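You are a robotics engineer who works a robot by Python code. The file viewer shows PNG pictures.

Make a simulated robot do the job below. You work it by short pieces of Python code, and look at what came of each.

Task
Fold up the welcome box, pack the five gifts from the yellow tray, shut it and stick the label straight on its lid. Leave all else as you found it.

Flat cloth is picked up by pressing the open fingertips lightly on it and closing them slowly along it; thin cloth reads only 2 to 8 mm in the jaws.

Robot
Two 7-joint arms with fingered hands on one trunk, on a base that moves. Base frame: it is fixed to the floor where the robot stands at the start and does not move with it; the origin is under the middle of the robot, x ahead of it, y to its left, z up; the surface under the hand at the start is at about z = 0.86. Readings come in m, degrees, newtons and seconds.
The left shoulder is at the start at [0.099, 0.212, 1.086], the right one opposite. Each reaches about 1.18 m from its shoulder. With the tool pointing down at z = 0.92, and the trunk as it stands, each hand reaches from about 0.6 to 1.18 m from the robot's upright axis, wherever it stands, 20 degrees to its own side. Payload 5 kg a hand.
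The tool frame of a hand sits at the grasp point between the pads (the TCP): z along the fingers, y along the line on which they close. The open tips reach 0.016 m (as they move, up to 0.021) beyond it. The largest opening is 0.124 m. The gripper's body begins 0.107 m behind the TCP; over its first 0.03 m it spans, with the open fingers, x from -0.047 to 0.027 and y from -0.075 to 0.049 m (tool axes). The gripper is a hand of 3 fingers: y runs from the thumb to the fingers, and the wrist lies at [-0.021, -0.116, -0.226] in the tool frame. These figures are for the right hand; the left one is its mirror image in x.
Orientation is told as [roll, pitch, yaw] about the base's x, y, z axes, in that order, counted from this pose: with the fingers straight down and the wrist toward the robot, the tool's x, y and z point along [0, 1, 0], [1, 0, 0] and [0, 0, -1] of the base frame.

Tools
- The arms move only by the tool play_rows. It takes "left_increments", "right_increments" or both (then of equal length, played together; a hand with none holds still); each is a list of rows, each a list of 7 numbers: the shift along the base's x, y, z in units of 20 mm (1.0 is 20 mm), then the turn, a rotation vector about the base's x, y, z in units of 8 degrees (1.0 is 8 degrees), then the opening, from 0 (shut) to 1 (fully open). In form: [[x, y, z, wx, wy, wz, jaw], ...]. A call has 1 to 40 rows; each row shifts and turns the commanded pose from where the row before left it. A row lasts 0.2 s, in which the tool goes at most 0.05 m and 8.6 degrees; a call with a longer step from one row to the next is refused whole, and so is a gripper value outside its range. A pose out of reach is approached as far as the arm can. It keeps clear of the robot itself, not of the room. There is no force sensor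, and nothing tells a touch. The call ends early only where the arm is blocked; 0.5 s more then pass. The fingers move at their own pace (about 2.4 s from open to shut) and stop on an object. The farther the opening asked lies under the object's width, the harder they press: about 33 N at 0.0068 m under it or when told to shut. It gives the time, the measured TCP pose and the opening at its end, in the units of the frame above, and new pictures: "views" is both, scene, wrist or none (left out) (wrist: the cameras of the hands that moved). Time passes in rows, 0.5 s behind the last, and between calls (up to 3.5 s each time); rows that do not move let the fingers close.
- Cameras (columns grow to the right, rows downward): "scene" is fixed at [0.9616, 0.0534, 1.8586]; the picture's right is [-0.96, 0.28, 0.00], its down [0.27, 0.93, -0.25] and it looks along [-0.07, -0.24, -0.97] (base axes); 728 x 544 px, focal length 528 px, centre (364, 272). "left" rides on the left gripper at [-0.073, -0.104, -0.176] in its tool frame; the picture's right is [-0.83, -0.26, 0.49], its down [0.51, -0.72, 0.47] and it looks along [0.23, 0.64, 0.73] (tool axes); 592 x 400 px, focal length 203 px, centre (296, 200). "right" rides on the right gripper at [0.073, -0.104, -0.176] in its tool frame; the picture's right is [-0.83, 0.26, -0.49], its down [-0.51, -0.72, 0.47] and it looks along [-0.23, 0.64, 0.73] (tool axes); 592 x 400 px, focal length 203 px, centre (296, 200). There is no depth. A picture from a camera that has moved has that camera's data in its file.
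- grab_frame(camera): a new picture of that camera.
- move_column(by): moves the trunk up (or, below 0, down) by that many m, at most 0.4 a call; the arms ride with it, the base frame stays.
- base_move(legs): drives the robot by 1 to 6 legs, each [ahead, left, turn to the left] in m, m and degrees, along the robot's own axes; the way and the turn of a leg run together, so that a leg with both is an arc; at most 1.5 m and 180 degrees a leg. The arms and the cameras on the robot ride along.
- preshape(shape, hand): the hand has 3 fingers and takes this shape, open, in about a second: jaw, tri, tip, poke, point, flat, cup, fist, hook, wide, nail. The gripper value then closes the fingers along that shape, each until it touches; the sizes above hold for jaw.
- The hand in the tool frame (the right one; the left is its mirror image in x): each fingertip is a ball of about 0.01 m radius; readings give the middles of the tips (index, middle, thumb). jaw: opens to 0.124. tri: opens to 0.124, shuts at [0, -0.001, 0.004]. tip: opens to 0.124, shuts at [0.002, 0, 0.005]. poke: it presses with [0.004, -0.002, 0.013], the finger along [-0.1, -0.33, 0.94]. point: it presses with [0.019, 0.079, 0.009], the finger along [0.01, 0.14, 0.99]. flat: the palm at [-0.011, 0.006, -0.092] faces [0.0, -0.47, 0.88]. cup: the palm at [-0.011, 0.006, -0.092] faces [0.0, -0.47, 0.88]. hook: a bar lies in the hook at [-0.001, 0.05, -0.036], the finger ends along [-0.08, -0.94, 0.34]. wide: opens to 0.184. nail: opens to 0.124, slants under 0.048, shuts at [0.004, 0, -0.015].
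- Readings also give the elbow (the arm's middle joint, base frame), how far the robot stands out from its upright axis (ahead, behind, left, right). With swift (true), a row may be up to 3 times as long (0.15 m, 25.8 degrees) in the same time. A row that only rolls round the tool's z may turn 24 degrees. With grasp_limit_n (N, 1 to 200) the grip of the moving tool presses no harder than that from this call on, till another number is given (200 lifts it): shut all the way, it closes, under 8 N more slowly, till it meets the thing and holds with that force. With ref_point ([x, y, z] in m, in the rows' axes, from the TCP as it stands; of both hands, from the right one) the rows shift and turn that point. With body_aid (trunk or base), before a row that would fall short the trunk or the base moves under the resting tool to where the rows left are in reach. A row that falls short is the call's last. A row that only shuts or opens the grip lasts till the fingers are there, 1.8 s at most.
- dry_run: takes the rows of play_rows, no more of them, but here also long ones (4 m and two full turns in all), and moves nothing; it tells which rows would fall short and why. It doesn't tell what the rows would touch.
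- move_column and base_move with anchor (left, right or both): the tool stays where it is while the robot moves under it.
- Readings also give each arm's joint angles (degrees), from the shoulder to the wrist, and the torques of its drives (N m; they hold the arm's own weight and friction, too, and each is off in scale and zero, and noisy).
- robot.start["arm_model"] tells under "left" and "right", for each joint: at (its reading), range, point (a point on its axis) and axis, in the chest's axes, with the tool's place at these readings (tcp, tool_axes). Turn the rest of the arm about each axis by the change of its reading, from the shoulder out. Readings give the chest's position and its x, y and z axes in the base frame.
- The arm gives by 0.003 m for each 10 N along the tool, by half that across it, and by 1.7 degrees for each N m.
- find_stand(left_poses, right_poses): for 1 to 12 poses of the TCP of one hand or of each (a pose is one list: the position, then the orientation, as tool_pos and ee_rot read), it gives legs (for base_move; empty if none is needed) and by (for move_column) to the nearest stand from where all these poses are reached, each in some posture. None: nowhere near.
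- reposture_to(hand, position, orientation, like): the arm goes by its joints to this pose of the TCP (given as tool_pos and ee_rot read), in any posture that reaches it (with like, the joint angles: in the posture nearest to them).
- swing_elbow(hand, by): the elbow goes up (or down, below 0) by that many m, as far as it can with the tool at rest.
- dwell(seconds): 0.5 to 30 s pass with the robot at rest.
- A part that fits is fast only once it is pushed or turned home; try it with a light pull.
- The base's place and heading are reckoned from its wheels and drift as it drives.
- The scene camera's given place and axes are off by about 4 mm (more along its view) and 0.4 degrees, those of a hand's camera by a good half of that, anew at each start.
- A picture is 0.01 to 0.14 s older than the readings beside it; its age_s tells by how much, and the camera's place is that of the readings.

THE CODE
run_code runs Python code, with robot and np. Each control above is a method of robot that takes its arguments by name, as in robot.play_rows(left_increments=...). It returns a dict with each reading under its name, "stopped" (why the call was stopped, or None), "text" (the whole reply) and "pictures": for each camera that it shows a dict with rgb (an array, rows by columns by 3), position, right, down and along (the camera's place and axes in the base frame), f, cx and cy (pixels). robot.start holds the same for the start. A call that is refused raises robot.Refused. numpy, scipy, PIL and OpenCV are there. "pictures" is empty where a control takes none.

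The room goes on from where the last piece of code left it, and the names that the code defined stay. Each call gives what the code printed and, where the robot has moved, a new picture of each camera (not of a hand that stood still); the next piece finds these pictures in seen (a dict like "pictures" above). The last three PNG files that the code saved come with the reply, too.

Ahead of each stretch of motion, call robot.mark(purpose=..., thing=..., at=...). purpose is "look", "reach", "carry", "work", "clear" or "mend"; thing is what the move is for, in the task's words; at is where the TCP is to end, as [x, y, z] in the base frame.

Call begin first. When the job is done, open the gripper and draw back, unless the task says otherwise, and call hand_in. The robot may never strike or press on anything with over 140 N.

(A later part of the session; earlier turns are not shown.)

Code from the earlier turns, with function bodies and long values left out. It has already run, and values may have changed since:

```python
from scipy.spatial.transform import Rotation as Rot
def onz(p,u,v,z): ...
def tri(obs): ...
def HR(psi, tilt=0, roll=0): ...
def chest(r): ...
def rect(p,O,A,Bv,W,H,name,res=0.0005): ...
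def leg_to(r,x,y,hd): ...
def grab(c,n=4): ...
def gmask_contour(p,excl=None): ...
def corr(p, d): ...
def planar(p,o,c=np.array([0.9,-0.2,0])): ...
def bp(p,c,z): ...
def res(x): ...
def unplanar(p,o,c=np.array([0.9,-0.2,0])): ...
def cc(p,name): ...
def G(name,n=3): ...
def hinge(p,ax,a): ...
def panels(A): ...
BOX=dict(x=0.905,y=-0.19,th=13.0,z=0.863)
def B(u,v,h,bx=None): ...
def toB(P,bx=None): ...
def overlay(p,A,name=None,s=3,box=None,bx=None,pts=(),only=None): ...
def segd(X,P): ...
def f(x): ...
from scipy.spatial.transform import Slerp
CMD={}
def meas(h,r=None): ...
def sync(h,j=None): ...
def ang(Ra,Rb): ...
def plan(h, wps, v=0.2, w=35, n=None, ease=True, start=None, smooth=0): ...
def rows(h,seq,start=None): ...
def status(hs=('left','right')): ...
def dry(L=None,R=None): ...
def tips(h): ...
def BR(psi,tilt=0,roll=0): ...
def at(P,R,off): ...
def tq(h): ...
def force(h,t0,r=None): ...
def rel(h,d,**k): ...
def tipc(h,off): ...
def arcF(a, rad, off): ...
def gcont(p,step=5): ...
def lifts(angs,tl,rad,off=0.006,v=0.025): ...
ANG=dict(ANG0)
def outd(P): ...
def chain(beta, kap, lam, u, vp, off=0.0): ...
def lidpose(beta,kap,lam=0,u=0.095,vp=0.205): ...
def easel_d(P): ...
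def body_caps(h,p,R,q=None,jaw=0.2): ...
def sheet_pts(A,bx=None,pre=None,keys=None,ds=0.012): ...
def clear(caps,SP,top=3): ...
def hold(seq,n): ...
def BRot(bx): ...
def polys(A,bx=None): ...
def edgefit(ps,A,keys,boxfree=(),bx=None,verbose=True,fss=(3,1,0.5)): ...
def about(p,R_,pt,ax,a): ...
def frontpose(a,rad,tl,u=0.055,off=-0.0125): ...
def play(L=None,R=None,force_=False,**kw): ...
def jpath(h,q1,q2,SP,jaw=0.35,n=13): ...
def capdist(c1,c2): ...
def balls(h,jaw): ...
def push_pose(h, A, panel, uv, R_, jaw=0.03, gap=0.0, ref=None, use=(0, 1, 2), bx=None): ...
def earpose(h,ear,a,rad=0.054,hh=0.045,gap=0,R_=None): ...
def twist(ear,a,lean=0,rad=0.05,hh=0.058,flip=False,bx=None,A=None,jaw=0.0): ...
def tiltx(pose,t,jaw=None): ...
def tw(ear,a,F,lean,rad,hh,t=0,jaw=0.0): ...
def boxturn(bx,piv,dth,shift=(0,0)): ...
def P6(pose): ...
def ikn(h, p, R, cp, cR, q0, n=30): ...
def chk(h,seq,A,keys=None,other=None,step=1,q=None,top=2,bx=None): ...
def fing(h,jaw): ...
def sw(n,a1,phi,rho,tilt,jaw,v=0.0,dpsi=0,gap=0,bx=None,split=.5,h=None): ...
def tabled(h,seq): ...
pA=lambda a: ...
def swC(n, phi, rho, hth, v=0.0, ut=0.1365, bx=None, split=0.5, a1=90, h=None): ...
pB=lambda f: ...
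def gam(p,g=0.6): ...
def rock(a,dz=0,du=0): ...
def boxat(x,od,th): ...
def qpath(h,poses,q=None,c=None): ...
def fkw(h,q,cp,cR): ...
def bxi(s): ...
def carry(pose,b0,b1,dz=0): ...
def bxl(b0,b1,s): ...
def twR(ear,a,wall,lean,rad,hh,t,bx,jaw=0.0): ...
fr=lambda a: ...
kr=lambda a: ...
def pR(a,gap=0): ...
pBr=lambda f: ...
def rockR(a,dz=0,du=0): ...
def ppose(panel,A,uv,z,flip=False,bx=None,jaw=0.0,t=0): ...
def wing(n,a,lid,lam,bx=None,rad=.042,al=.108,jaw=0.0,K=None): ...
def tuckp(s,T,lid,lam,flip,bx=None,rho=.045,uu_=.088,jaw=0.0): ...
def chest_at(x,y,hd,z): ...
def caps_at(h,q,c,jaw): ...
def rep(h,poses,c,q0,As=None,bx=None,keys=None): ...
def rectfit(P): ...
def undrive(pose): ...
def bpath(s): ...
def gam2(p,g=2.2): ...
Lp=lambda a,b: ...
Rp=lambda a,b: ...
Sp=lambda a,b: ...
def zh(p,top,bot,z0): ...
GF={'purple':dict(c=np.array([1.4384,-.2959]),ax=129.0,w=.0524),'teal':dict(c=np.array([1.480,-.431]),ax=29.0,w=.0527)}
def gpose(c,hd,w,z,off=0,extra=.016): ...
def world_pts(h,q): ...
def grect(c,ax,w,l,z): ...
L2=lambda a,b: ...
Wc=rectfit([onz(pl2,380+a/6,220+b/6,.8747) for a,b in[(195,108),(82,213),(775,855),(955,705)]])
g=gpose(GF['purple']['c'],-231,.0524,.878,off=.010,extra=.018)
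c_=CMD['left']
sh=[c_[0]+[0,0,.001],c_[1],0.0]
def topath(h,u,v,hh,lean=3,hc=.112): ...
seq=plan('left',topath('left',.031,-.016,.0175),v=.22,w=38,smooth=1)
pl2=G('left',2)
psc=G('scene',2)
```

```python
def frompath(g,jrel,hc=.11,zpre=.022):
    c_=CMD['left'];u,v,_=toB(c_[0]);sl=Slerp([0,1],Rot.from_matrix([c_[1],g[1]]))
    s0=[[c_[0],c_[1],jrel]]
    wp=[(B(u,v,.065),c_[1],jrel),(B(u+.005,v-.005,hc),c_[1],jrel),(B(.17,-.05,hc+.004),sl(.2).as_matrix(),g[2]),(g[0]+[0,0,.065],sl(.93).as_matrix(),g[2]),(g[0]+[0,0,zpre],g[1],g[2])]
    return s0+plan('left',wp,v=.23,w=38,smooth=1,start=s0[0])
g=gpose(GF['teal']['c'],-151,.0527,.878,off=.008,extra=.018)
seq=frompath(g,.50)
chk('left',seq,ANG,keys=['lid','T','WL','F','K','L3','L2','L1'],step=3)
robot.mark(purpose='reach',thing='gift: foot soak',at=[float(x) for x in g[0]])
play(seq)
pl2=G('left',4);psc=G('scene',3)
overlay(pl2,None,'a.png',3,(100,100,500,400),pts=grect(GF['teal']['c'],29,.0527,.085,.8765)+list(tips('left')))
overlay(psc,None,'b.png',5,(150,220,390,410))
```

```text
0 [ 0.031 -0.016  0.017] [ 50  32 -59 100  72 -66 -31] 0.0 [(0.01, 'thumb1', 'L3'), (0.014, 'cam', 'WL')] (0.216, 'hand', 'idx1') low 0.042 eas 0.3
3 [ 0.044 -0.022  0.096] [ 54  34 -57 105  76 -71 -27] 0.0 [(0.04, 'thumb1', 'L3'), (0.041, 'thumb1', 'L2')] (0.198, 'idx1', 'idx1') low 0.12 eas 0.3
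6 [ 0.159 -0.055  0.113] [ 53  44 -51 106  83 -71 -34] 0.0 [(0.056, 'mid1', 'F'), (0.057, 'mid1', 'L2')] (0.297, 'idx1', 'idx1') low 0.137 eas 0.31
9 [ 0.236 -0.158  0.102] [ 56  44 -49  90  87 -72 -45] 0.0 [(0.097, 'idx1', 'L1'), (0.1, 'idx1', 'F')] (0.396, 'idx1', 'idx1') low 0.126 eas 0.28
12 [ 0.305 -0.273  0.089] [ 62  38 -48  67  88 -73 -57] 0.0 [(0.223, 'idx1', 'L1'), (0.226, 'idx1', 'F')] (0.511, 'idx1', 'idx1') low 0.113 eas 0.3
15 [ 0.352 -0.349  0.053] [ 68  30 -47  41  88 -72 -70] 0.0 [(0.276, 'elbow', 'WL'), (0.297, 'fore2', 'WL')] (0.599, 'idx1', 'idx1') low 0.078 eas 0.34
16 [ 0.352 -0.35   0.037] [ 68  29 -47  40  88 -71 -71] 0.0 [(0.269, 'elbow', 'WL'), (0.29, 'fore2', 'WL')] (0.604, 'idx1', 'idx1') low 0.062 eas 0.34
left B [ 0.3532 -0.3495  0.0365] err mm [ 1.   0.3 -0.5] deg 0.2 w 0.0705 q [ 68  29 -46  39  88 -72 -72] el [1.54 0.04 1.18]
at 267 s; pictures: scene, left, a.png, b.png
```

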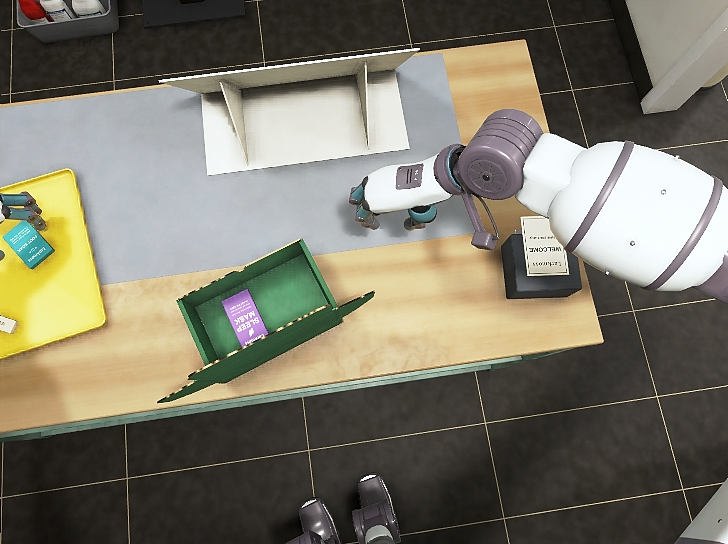

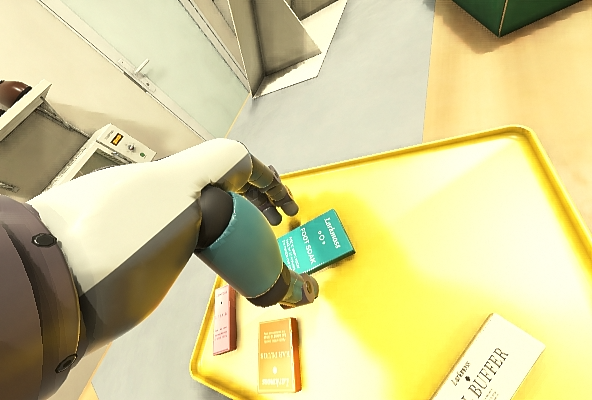

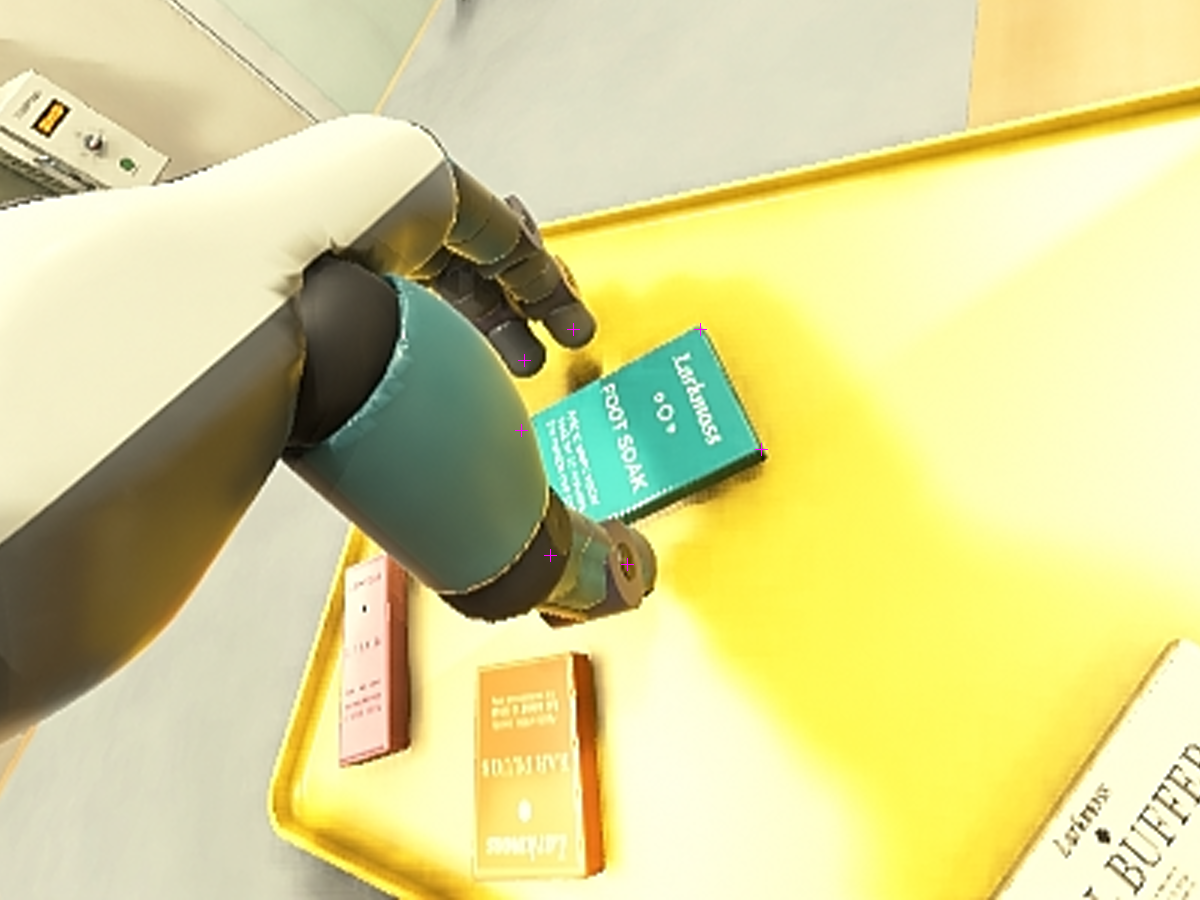

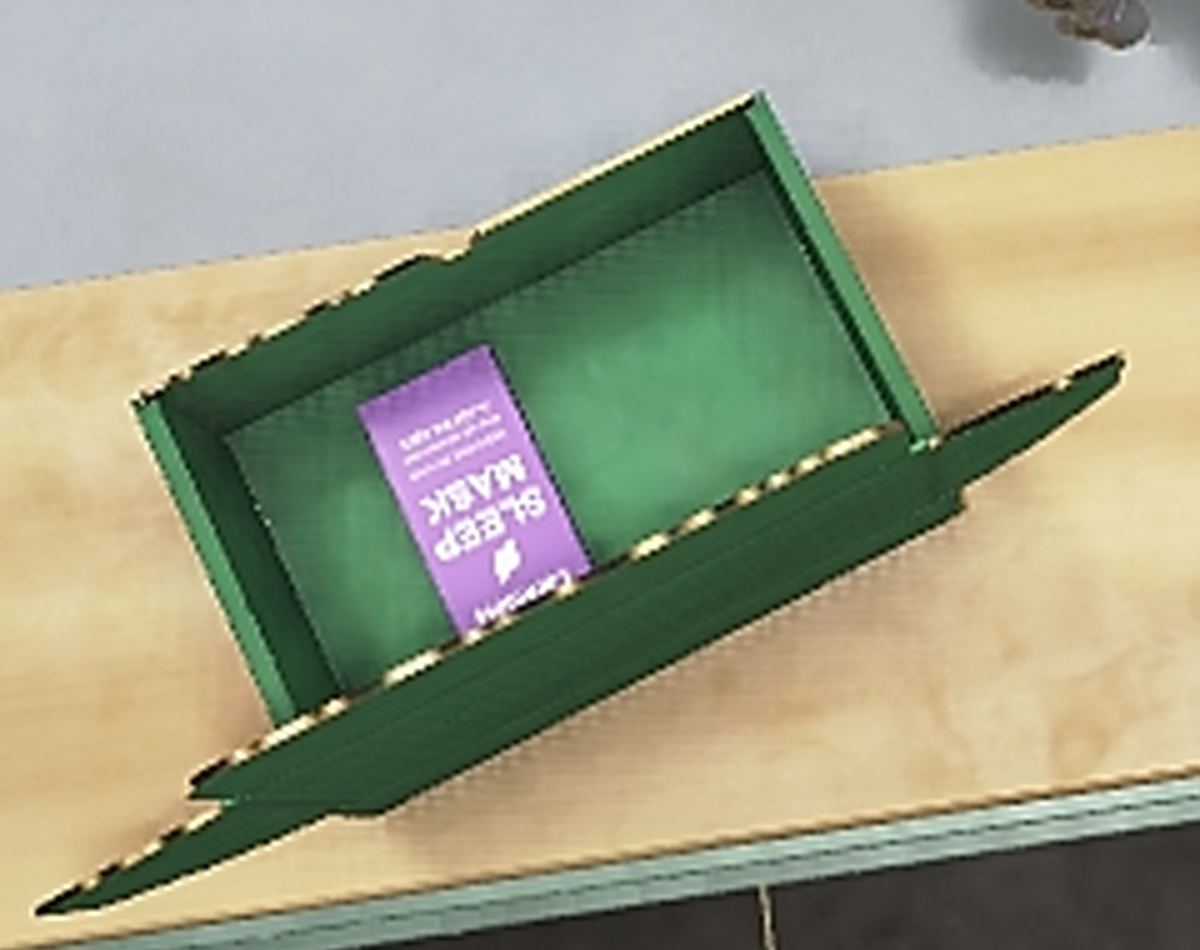

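```python
L3=lambda a,b:(pl2,100+a/3,100+b/3);PL3=pl2
print('red',tri([L3(386,555),Lp(152,522)]),tri([L3(346,568),Lp(76,570)]),tri([L3(390,752),Lp(145,828)]))
print('orange',tri([L3(572,653),Lp(422,592)]),tri([L3(478,668),Lp(292,655)]))
RD=[onz(*L3(a,b),.877) for a,b in[(386,555),(346,568),(340,767),(390,752)]];OR=[onz(*L3(a,b),.877) for a,b in[(572,653),(478,668),(474,878),(586,877)]]
print(rectfit(RD),rectfit(OR),np.round(RD,4))
print('rim in',[onz(*L3(a,b),.866).round(4) for a,b in[(345,600),(300,770),(300,815),(400,880)]],'rim top',[onz(*L3(a,b),.877).round(4) for a,b in[(345,545),(272,800),(280,835),(370,890)]])
def take(g,lim=10):
    play(plan('left',[g],v=.06),quiet=True)
    c_=CMD['left'];sh=[c_[0]+[0,0,.001],c_[1],0.0];play([sh,sh,sh],grasp_limit_n=lim);return sh
sh=take(g)
robot.mark(purpose='carry',thing='gift: foot soak',at=[float(x) for x in B(.031,-.016,.029)])
play(plan('left',[(sh[0]+[0,0,.04],None)],v=.08))
```

```text
red (array([ 1.5309, -0.5487,  0.8673]), [array([ 0.2, -0.2]), array([-0.2,  0.2])]) (array([ 1.5395, -0.5773,  0.8629]), [array([-0.1,  0.1]), array([ 0.2, -0.2])]) (array([ 1.5916, -0.5031,  0.8817]), [array([ 0.2, -0.1]), array([-0.1,  0.1])])
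orange (array([ 1.5513, -0.4431,  0.8738]), [array([-0.2,  0.4]), array([ 0.2, -0.3])]) (array([ 1.5622, -0.4809,  0.8727]), [array([ 0.1, -0.2]), array([-0.1,  0.1])])
(array([ 1.5666, -0.534 ]), np.float64(0.0234), np.float64(-68.3), np.float64(0.0696), np.float64(26.2)) (array([ 1.582 , -0.4516]), np.float64(0.0383), np.float64(-73.1), np.float64(0.0538), np.float64(16.9)) [[ 1.5316 -0.5385  0.877 ]
 [ 1.5393 -0.5602  0.877 ]
 [ 1.6026 -0.5295  0.877 ]
 [ 1.5931 -0.5077  0.877 ]]
rim in [array([ 1.5519, -0.5673,  0.866 ]), array([ 1.6123, -0.5619,  0.866 ]), array([ 1.6244, -0.5544,  0.866 ]), array([ 1.6267, -0.499 ,  0.866 ])] rim top [array([ 1.5304, -0.5656,  0.877 ]), array([ 1.6199, -0.5592,  0.877 ]), array([ 1.6274, -0.5492,  0.877 ]), array([ 1.6279, -0.5009,  0.877 ])]
left B [ 0.353  -0.3493  0.0168] err mm [0.7 0.5 0.8] deg 0.1 w 0.0501 q [ 67  28 -46  36  88 -71 -74] el [1.53 0.03 1.18]
left B [ 0.3533 -0.3506  0.0575] err mm [ 1.3 -0.7  1.5] deg 0.2 w 0.0484 q [ 68  30 -47  42  88 -72 -70] el [1.55 0.04 1.19]
at 270 s; pictures: scene, left
```

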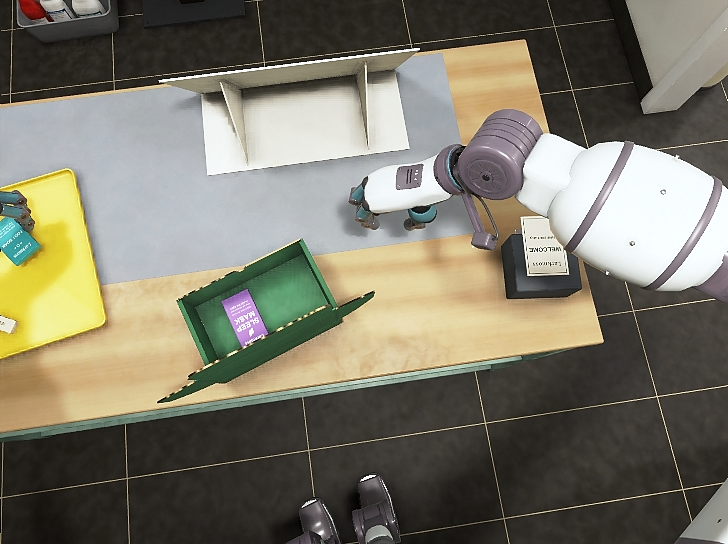

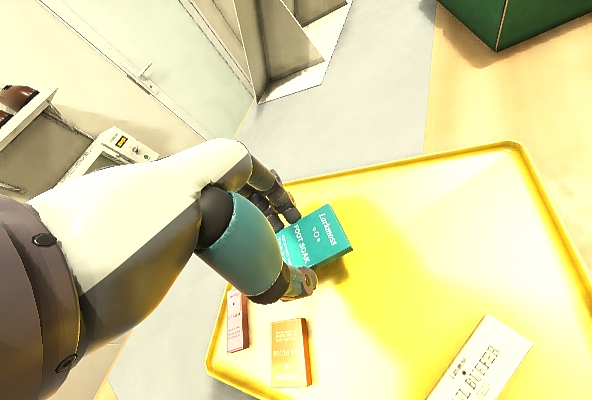

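```python
seq=plan('left',topath('left',.031,-.016,.0285),v=.22,w=38,smooth=1)
play(seq)
pl2=G('left',2);overlay(pl2,None,'c.png',3,(150,100,450,350))
g=gpose(GF['white']['c'],-124.7,.0235,.878,off=.006,extra=.018)
seq=frompath(g,.50)
robot.mark(purpose='reach',thing='gift: nail buffer',at=[float(x) for x in g[0]])
play(seq)
pl2=G('left',4);psc=G('scene',3)
overlay(pl2,None,'a.png',3,(100,100,500,400),pts=grect(GF['white']['c'],-124.7,.0235,.0894,.8747)+list(tips('left')))
overlay(psc,None,'b.png',5,(150,220,390,410))
```

```text
left B [ 0.0319 -0.017   0.0292] err mm [ 1.1 -0.9  0.7] deg 0.3 w 0.0473 q [ 50  32 -59 101  72 -67 -30] el [1.55 0.12 1.08]
left B [ 0.4629 -0.2348  0.038 ] err mm [1.6 0.8 1. ] deg 0.5 w 0.0409 q [ 48  53 -42  78  82 -56 -33] el [1.68 0.22 1.16]
at 279 s; pictures: scene, left, c.png, a.png, b.png
```

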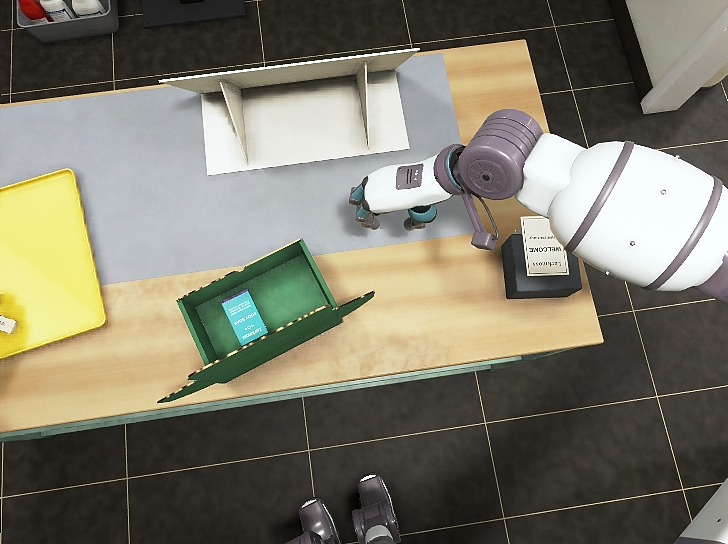

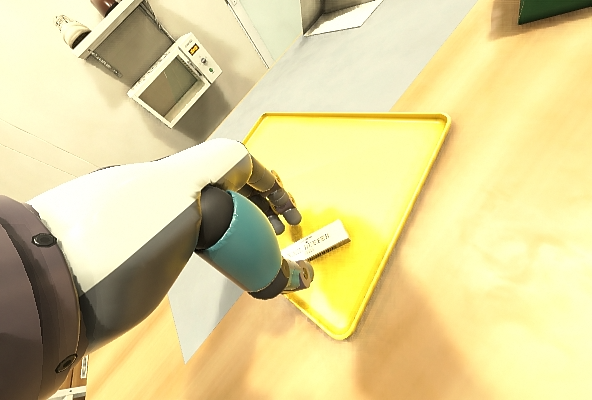

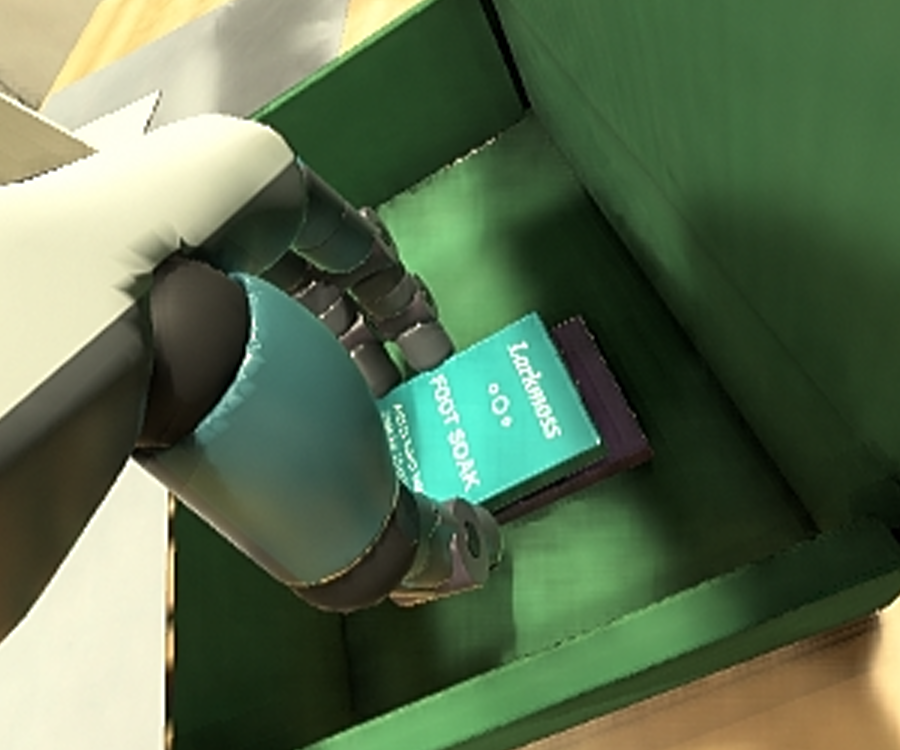

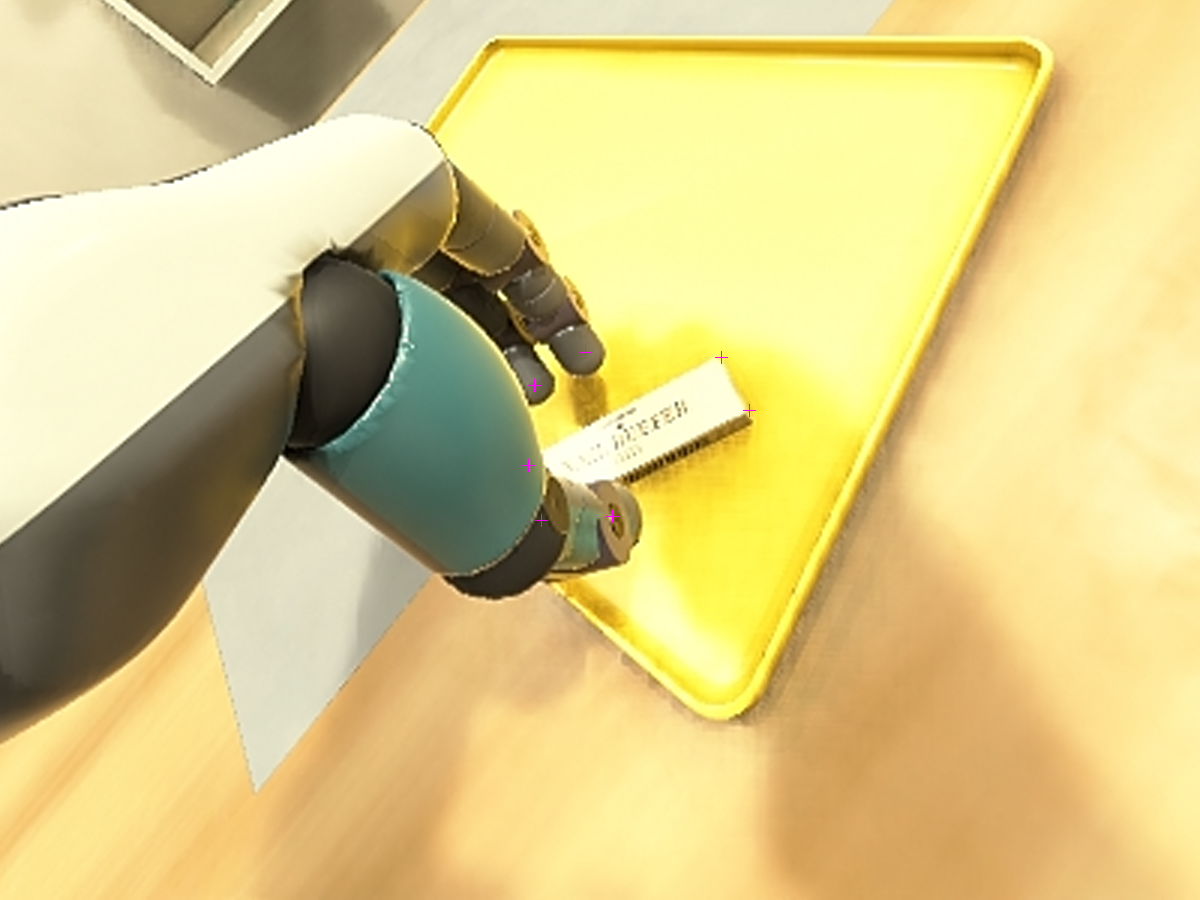

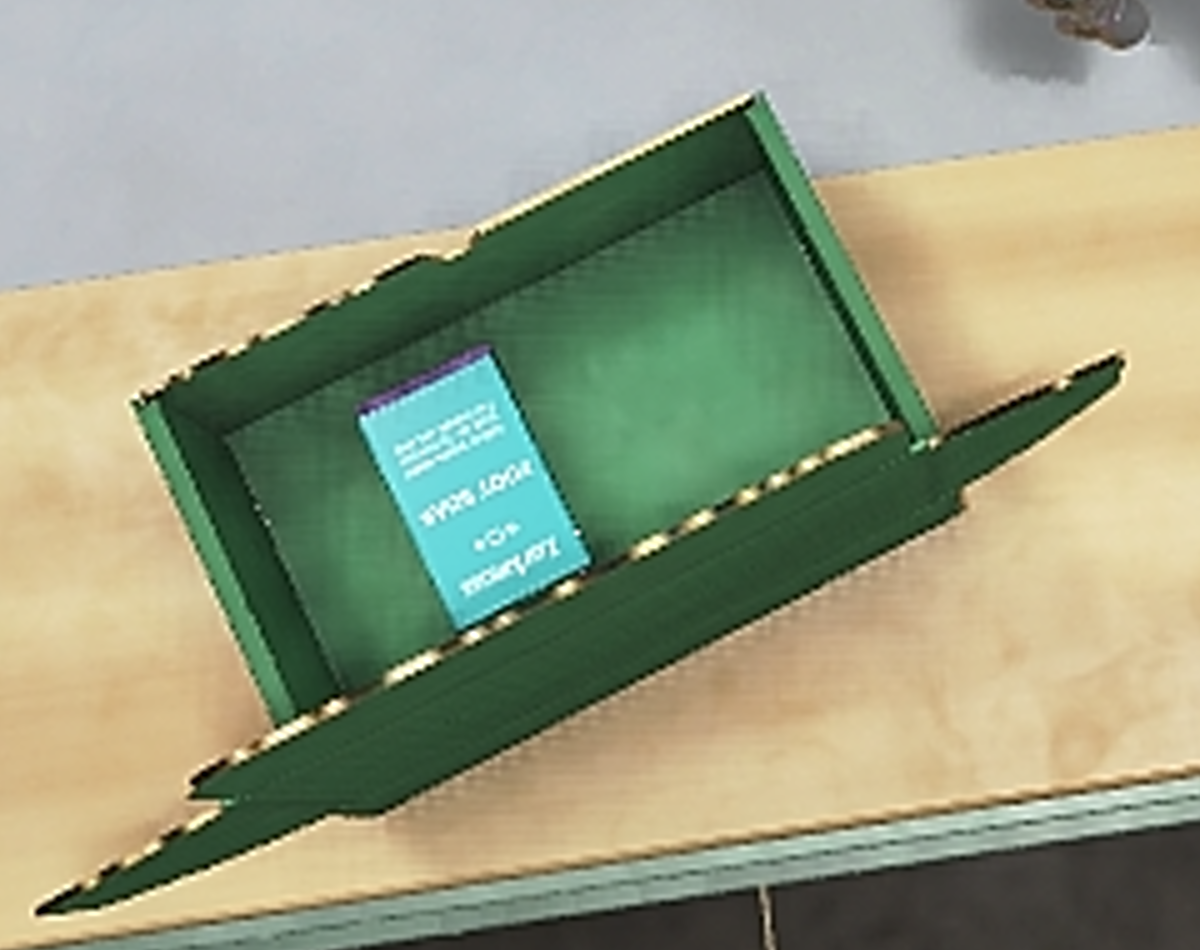

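```python
sh=take(g)
robot.mark(purpose='carry',thing='gift: nail buffer',at=[float(x) for x in B(.031,-.014,.04)])
play(plan('left',[(sh[0]+[0,0,.04],None)],v=.08))
pl2=G('left',2);overlay(pl2,None,'a.png',4,(180,130,420,340))
```

```text
left B [ 0.4623 -0.2352  0.0181] err mm [1.1 0.3 2.1] deg 0.4 w 0.0204 q [ 47  52 -42  76  82 -55 -34] el [1.68 0.22 1.15]
left B [ 0.4634 -0.2349  0.0552] err mm [ 2.2  0.8 -0.8] deg 0.4 w 0.022 q [ 49  54 -43  80  82 -57 -32] el [1.69 0.22 1.16]
at 282 s; pictures: scene, left, a.png
```

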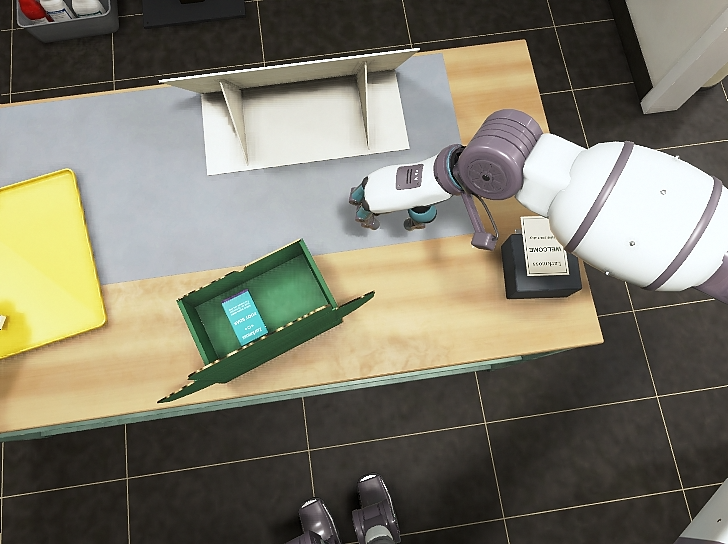

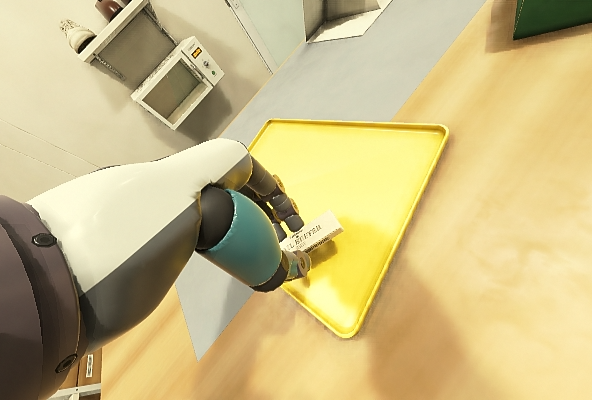

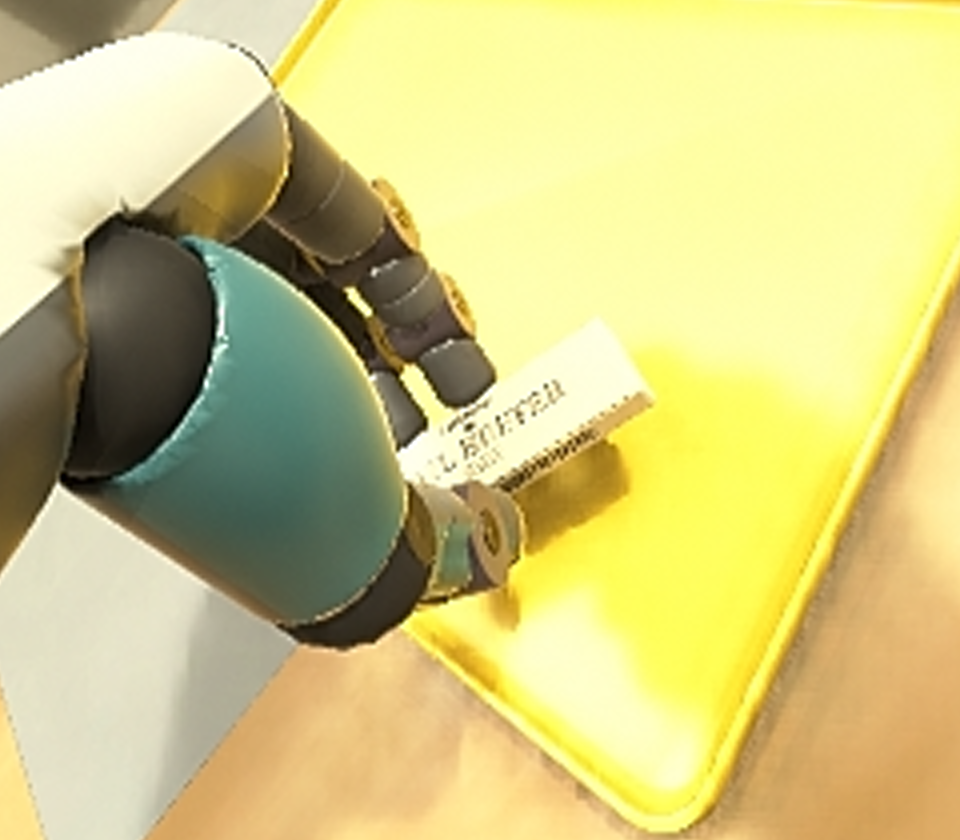

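```python
seq=plan('left',topath('left',.031,-.013,.040),v=.22,w=38,smooth=1)
play(seq)
pl2=G('left',2);overlay(pl2,None,'c.png',3,(150,100,450,350))
OR=[onz(*L3(a,b),.8755) for a,b in[(572,653),(478,668),(474,878),(586,877)]];rf=rectfit(OR);print(rf)
GF['orange']=dict(c=rf[0],ax=-73,w=.0385)
g=gpose(GF['orange']['c'],-73,.0385,.878,off=-.003,extra=.014)
seq=frompath(g,.27)
robot.mark(purpose='reach',thing='gift: ear plugs',at=[float(x) for x in g[0]])
play(seq)
pl2=G('left',4);psc=G('scene',3)
overlay(pl2,None,'a.png',4,(170,110,470,350),pts=grect(GF['orange']['c'],-73,.0385,.054,.8755)+RD+list(tips('left')))
overlay(psc,None,'b.png',5,(150,220,390,410))
```

```text
left B [ 0.0313 -0.0141  0.0412] err mm [ 0.5 -1.   1.2] deg 0.2 w 0.0221 q [ 51  32 -59 102  73 -68 -30] el [1.55 0.12 1.08]
(array([ 1.1971, -0.2123]), np.float64(0.0378), np.float64(-91.5), np.float64(0.0547), np.float64(-1.2))
left B [ 0.1133 -0.0731  0.0383] err mm [2.6 1.  1.3] deg 0.1 w 0.0533 q [ 39  28 -52 113   9 -94  65] el [1.52 0.17 1.02]
at 291 s; pictures: scene, left, c.png, a.png, b.png
```

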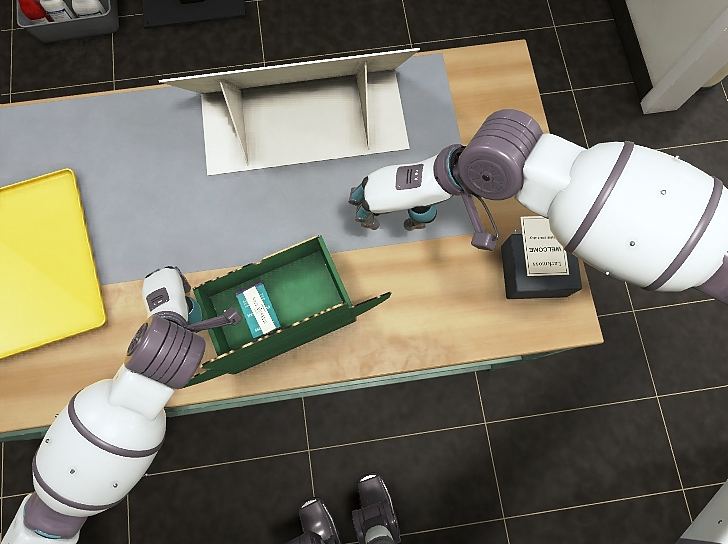

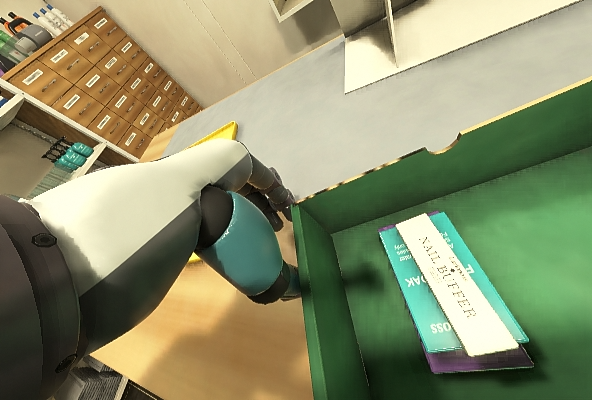

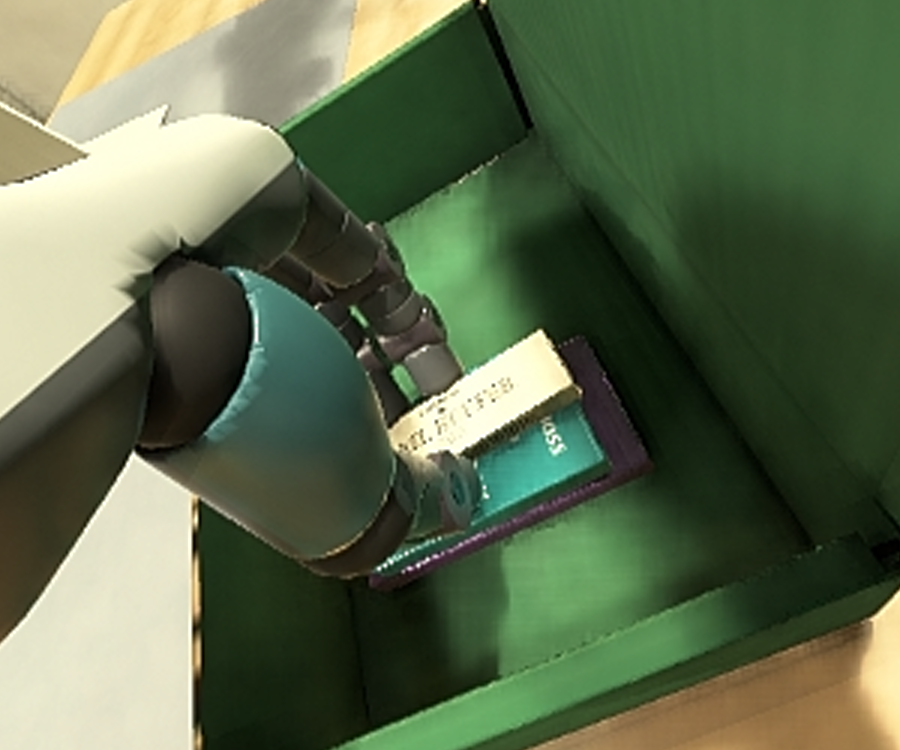

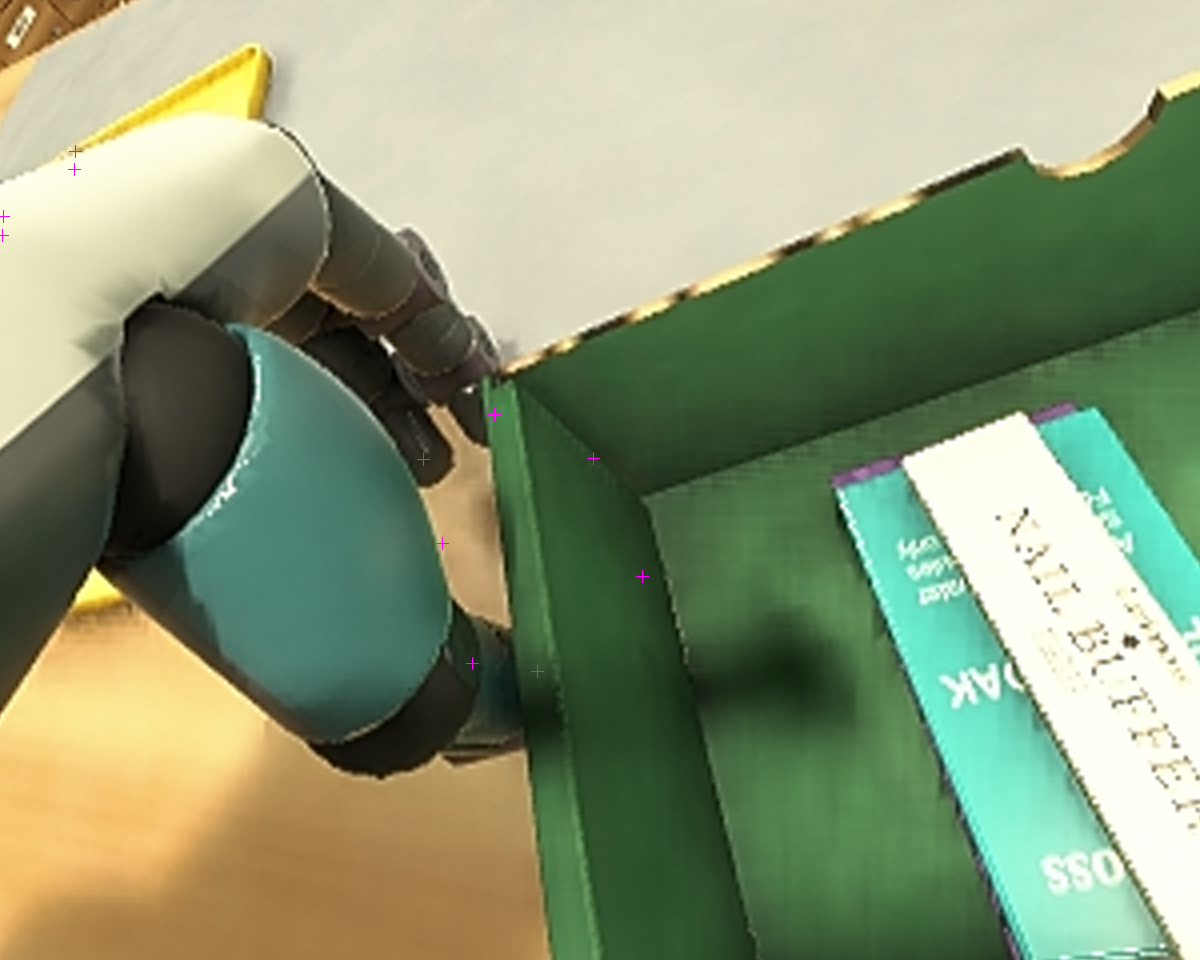

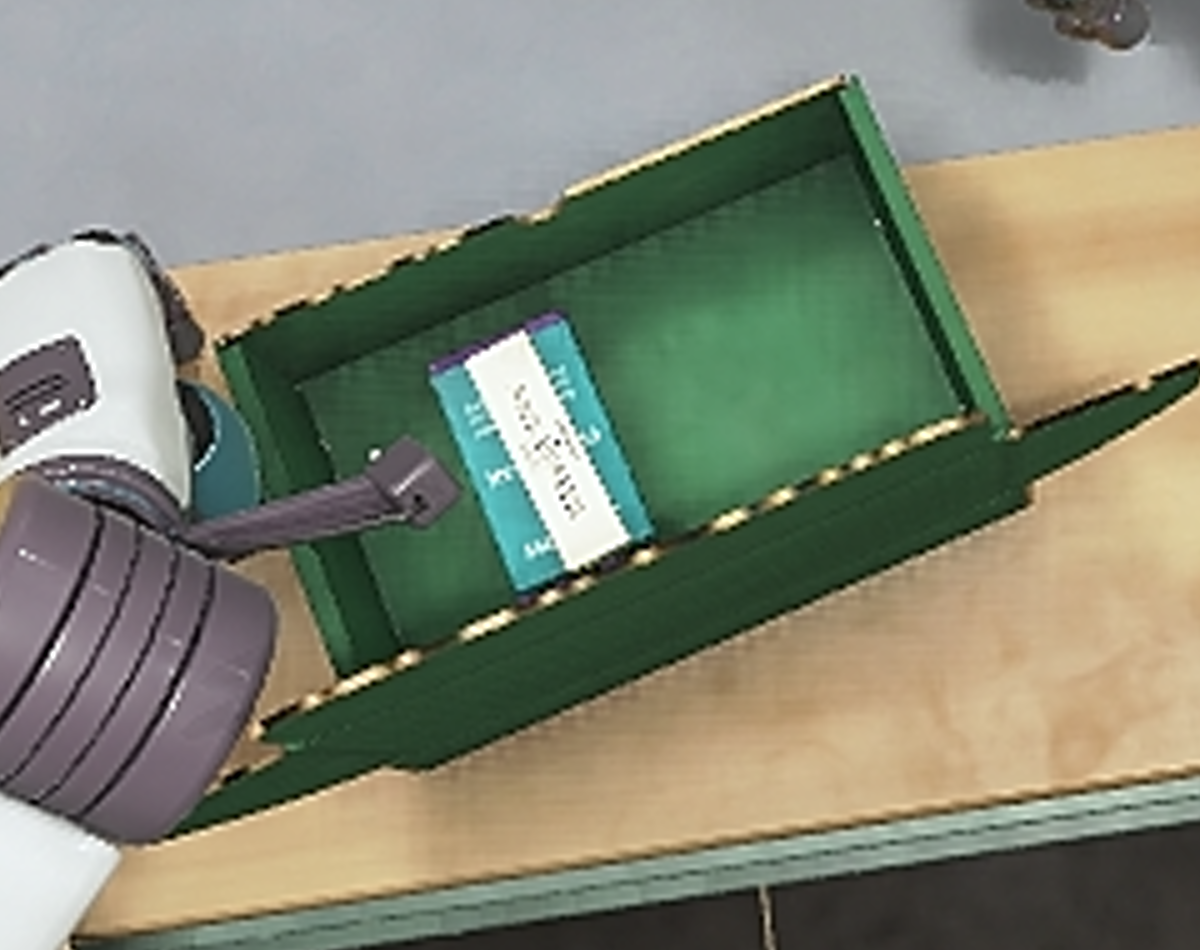

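```python
L3=lambda a,b:(PL3,100+a/3,100+b/3)
OR=[onz(*L3(a,b),.8755) for a,b in[(572,653),(478,668),(474,878),(586,877)]];rf=rectfit(OR);print(rf)
GF['orange']=dict(c=rf[0],ax=-73,w=.0385)
psc=G('scene',5)
As,bs=edgefit([psc],ANG,['K','lid'],('x','y','th'),bx=dict(BOX,x=1.04,y=-.165,th=7),fss=(6,3,1,.5));BOX.update({k:bs[k] for k in('x','y','th')})
overlay(psc,As,'a.png',5,(150,220,400,410))
g=gpose(GF['orange']['c'],-73,.0385,.878,off=-.003,extra=.014)
assert np.linalg.norm(g[0][:2]-[1.582,-.452])<.01
p=CMD['left'][0]
seq=plan('left',[(p+[.04,-.015,.012],None),(p+[.12,-.07,.045],None),(g[0]+[0,0,.06],g[1]),(g[0]+[0,0,.022],g[1],g[2])],v=.22,smooth=1)
chk('left',[CMD['left']]+seq,As,keys=['lid','T','WL','F','L2','L1'],step=2);print(dry(seq))
```

```text
(array([ 1.5824, -0.4525]), np.float64(0.0386), np.float64(-73.1), np.float64(0.0542), np.float64(16.9))
{'K': 86.7, 'lid': -0.7} {'x': 1.0396, 'y': -0.1666, 'th': 6.9304, 'z': 0.863, 'rx': 0.0, 'ry': 0.0} inl 0.56
0 [ 0.148 -0.065  0.037] [ 39  28 -52 113   9 -94  65] 0.0 [(-0.0, 'thumb1', 'L1'), (-0.0, 'thumb1', 'L2')] (0.205, 'cam', 'idx1') low 0.062 eas 0.31
2 [ 0.183 -0.086  0.049] [ 40  31 -49 113  12 -92  63] 0.0 [(0.034, 'wrist', 'T'), (0.036, 'thumb1', 'L1')] (0.235, 'cam', 'idx1') low 0.074 eas 0.3
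4 [ 0.243 -0.135  0.073] [ 43  35 -45 109  18 -88  58] 0.0 [(0.099, 'thumb1', 'L1'), (0.099, 'thumb1', 'L2')] (0.292, 'cam', 'idx1') low 0.098 eas 0.29
6 [ 0.306 -0.188  0.081] [ 45  38 -42 102  23 -82  53] 0.0 [(0.166, 'fore', 'WL'), (0.17, 'wrist', 'WL')] (0.36, 'cam', 'idx1') low 0.106 eas 0.3
8 [ 0.37  -0.241  0.079] [ 48  39 -41  93  27 -75  46] 0.0 [(0.225, 'cam', 'L1'), (0.226, 'cam', 'L2')] (0.433, 'cam', 'idx1') low 0.104 eas 0.3
10 [ 0.435 -0.295  0.077] [ 52  39 -39  81  31 -69  38] 0.0 [(0.286, 'cam', 'L1'), (0.287, 'cam', 'L2')] (0.51, 'cam', 'idx1') low 0.102 eas 0.33
12 [ 0.492 -0.342  0.068] [ 56  37 -39  68  35 -63  29] 0.0 [(0.325, 'fore', 'WL'), (0.336, 'fore2', 'WL')] (0.579, 'cam', 'idx1') low 0.093 eas 0.36
14 [ 0.501 -0.35   0.037] [ 56  36 -39  63  35 -59  27] 0.0 [(0.324, 'fore', 'WL'), (0.332, 'fore2', 'WL')] (0.589, 'cam', 'idx1') low 0.062 eas 0.37
every row is in reach
left fingertips at the last pose, as now bent (base frame): [[1.583, -0.49, 0.896], [1.607, -0.483, 0.896], [1.57, -0.418, 0.897]]
at 291 s; pictures: scene, a.png
```

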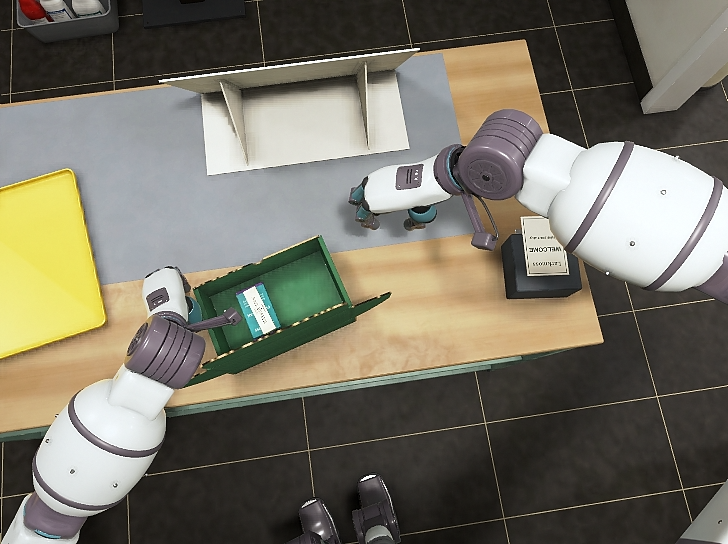

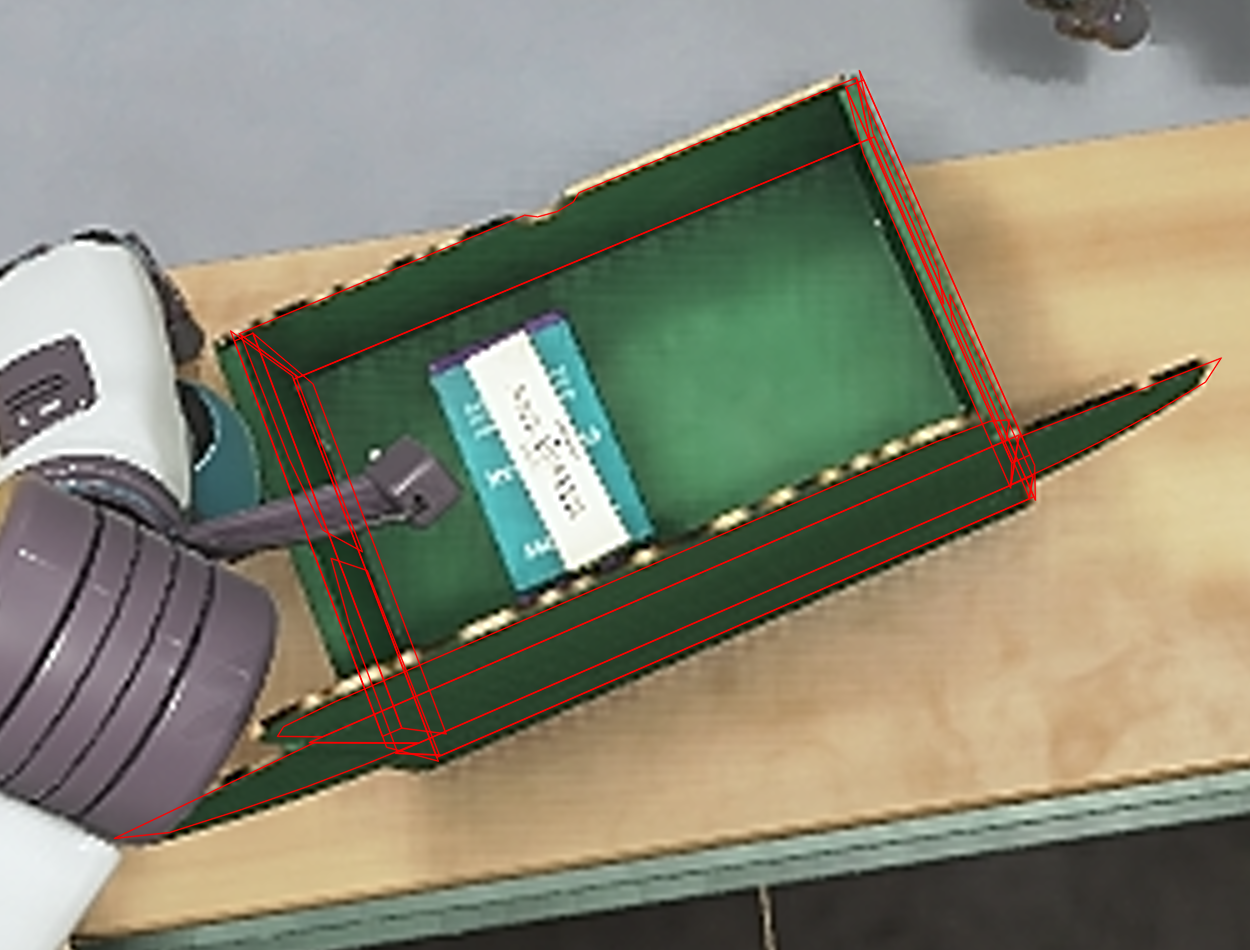

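```python
robot.mark(purpose='reach',thing='gift: ear plugs',at=[float(x) for x in g[0]])
play(seq)
pl2=G('left',4);psc=G('scene',5);PL4=pl2
As,bs=edgefit([psc],ANG,['K','lid'],('x','y','th'),bx=dict(BOX,x=1.043,y=-.163),fss=(6,3,1,.5));BOX.update({k:bs[k] for k in('x','y','th')})
overlay(pl2,None,'a.png',5,(200,120,440,330),pts=grect(GF['orange']['c'],-73,.0385,.054,.8755)+RD+list(tips('left')))
overlay(psc,As,'b.png',5,(150,220,400,410))
```

```text
left B [ 0.5046 -0.349   0.0389] err mm [3.1 1.2 1.9] deg 0.1 w 0.0526 q [ 56  36 -39  63  35 -59  27] el [1.59 0.1  1.13]
{'K': 86.7, 'lid': -0.5} {'x': 1.0438, 'y': -0.1652, 'th': 6.9672, 'z': 0.863, 'rx': 0.0, 'ry': 0.0} inl 0.66
at 294 s; pictures: scene, left, a.png, b.png
```

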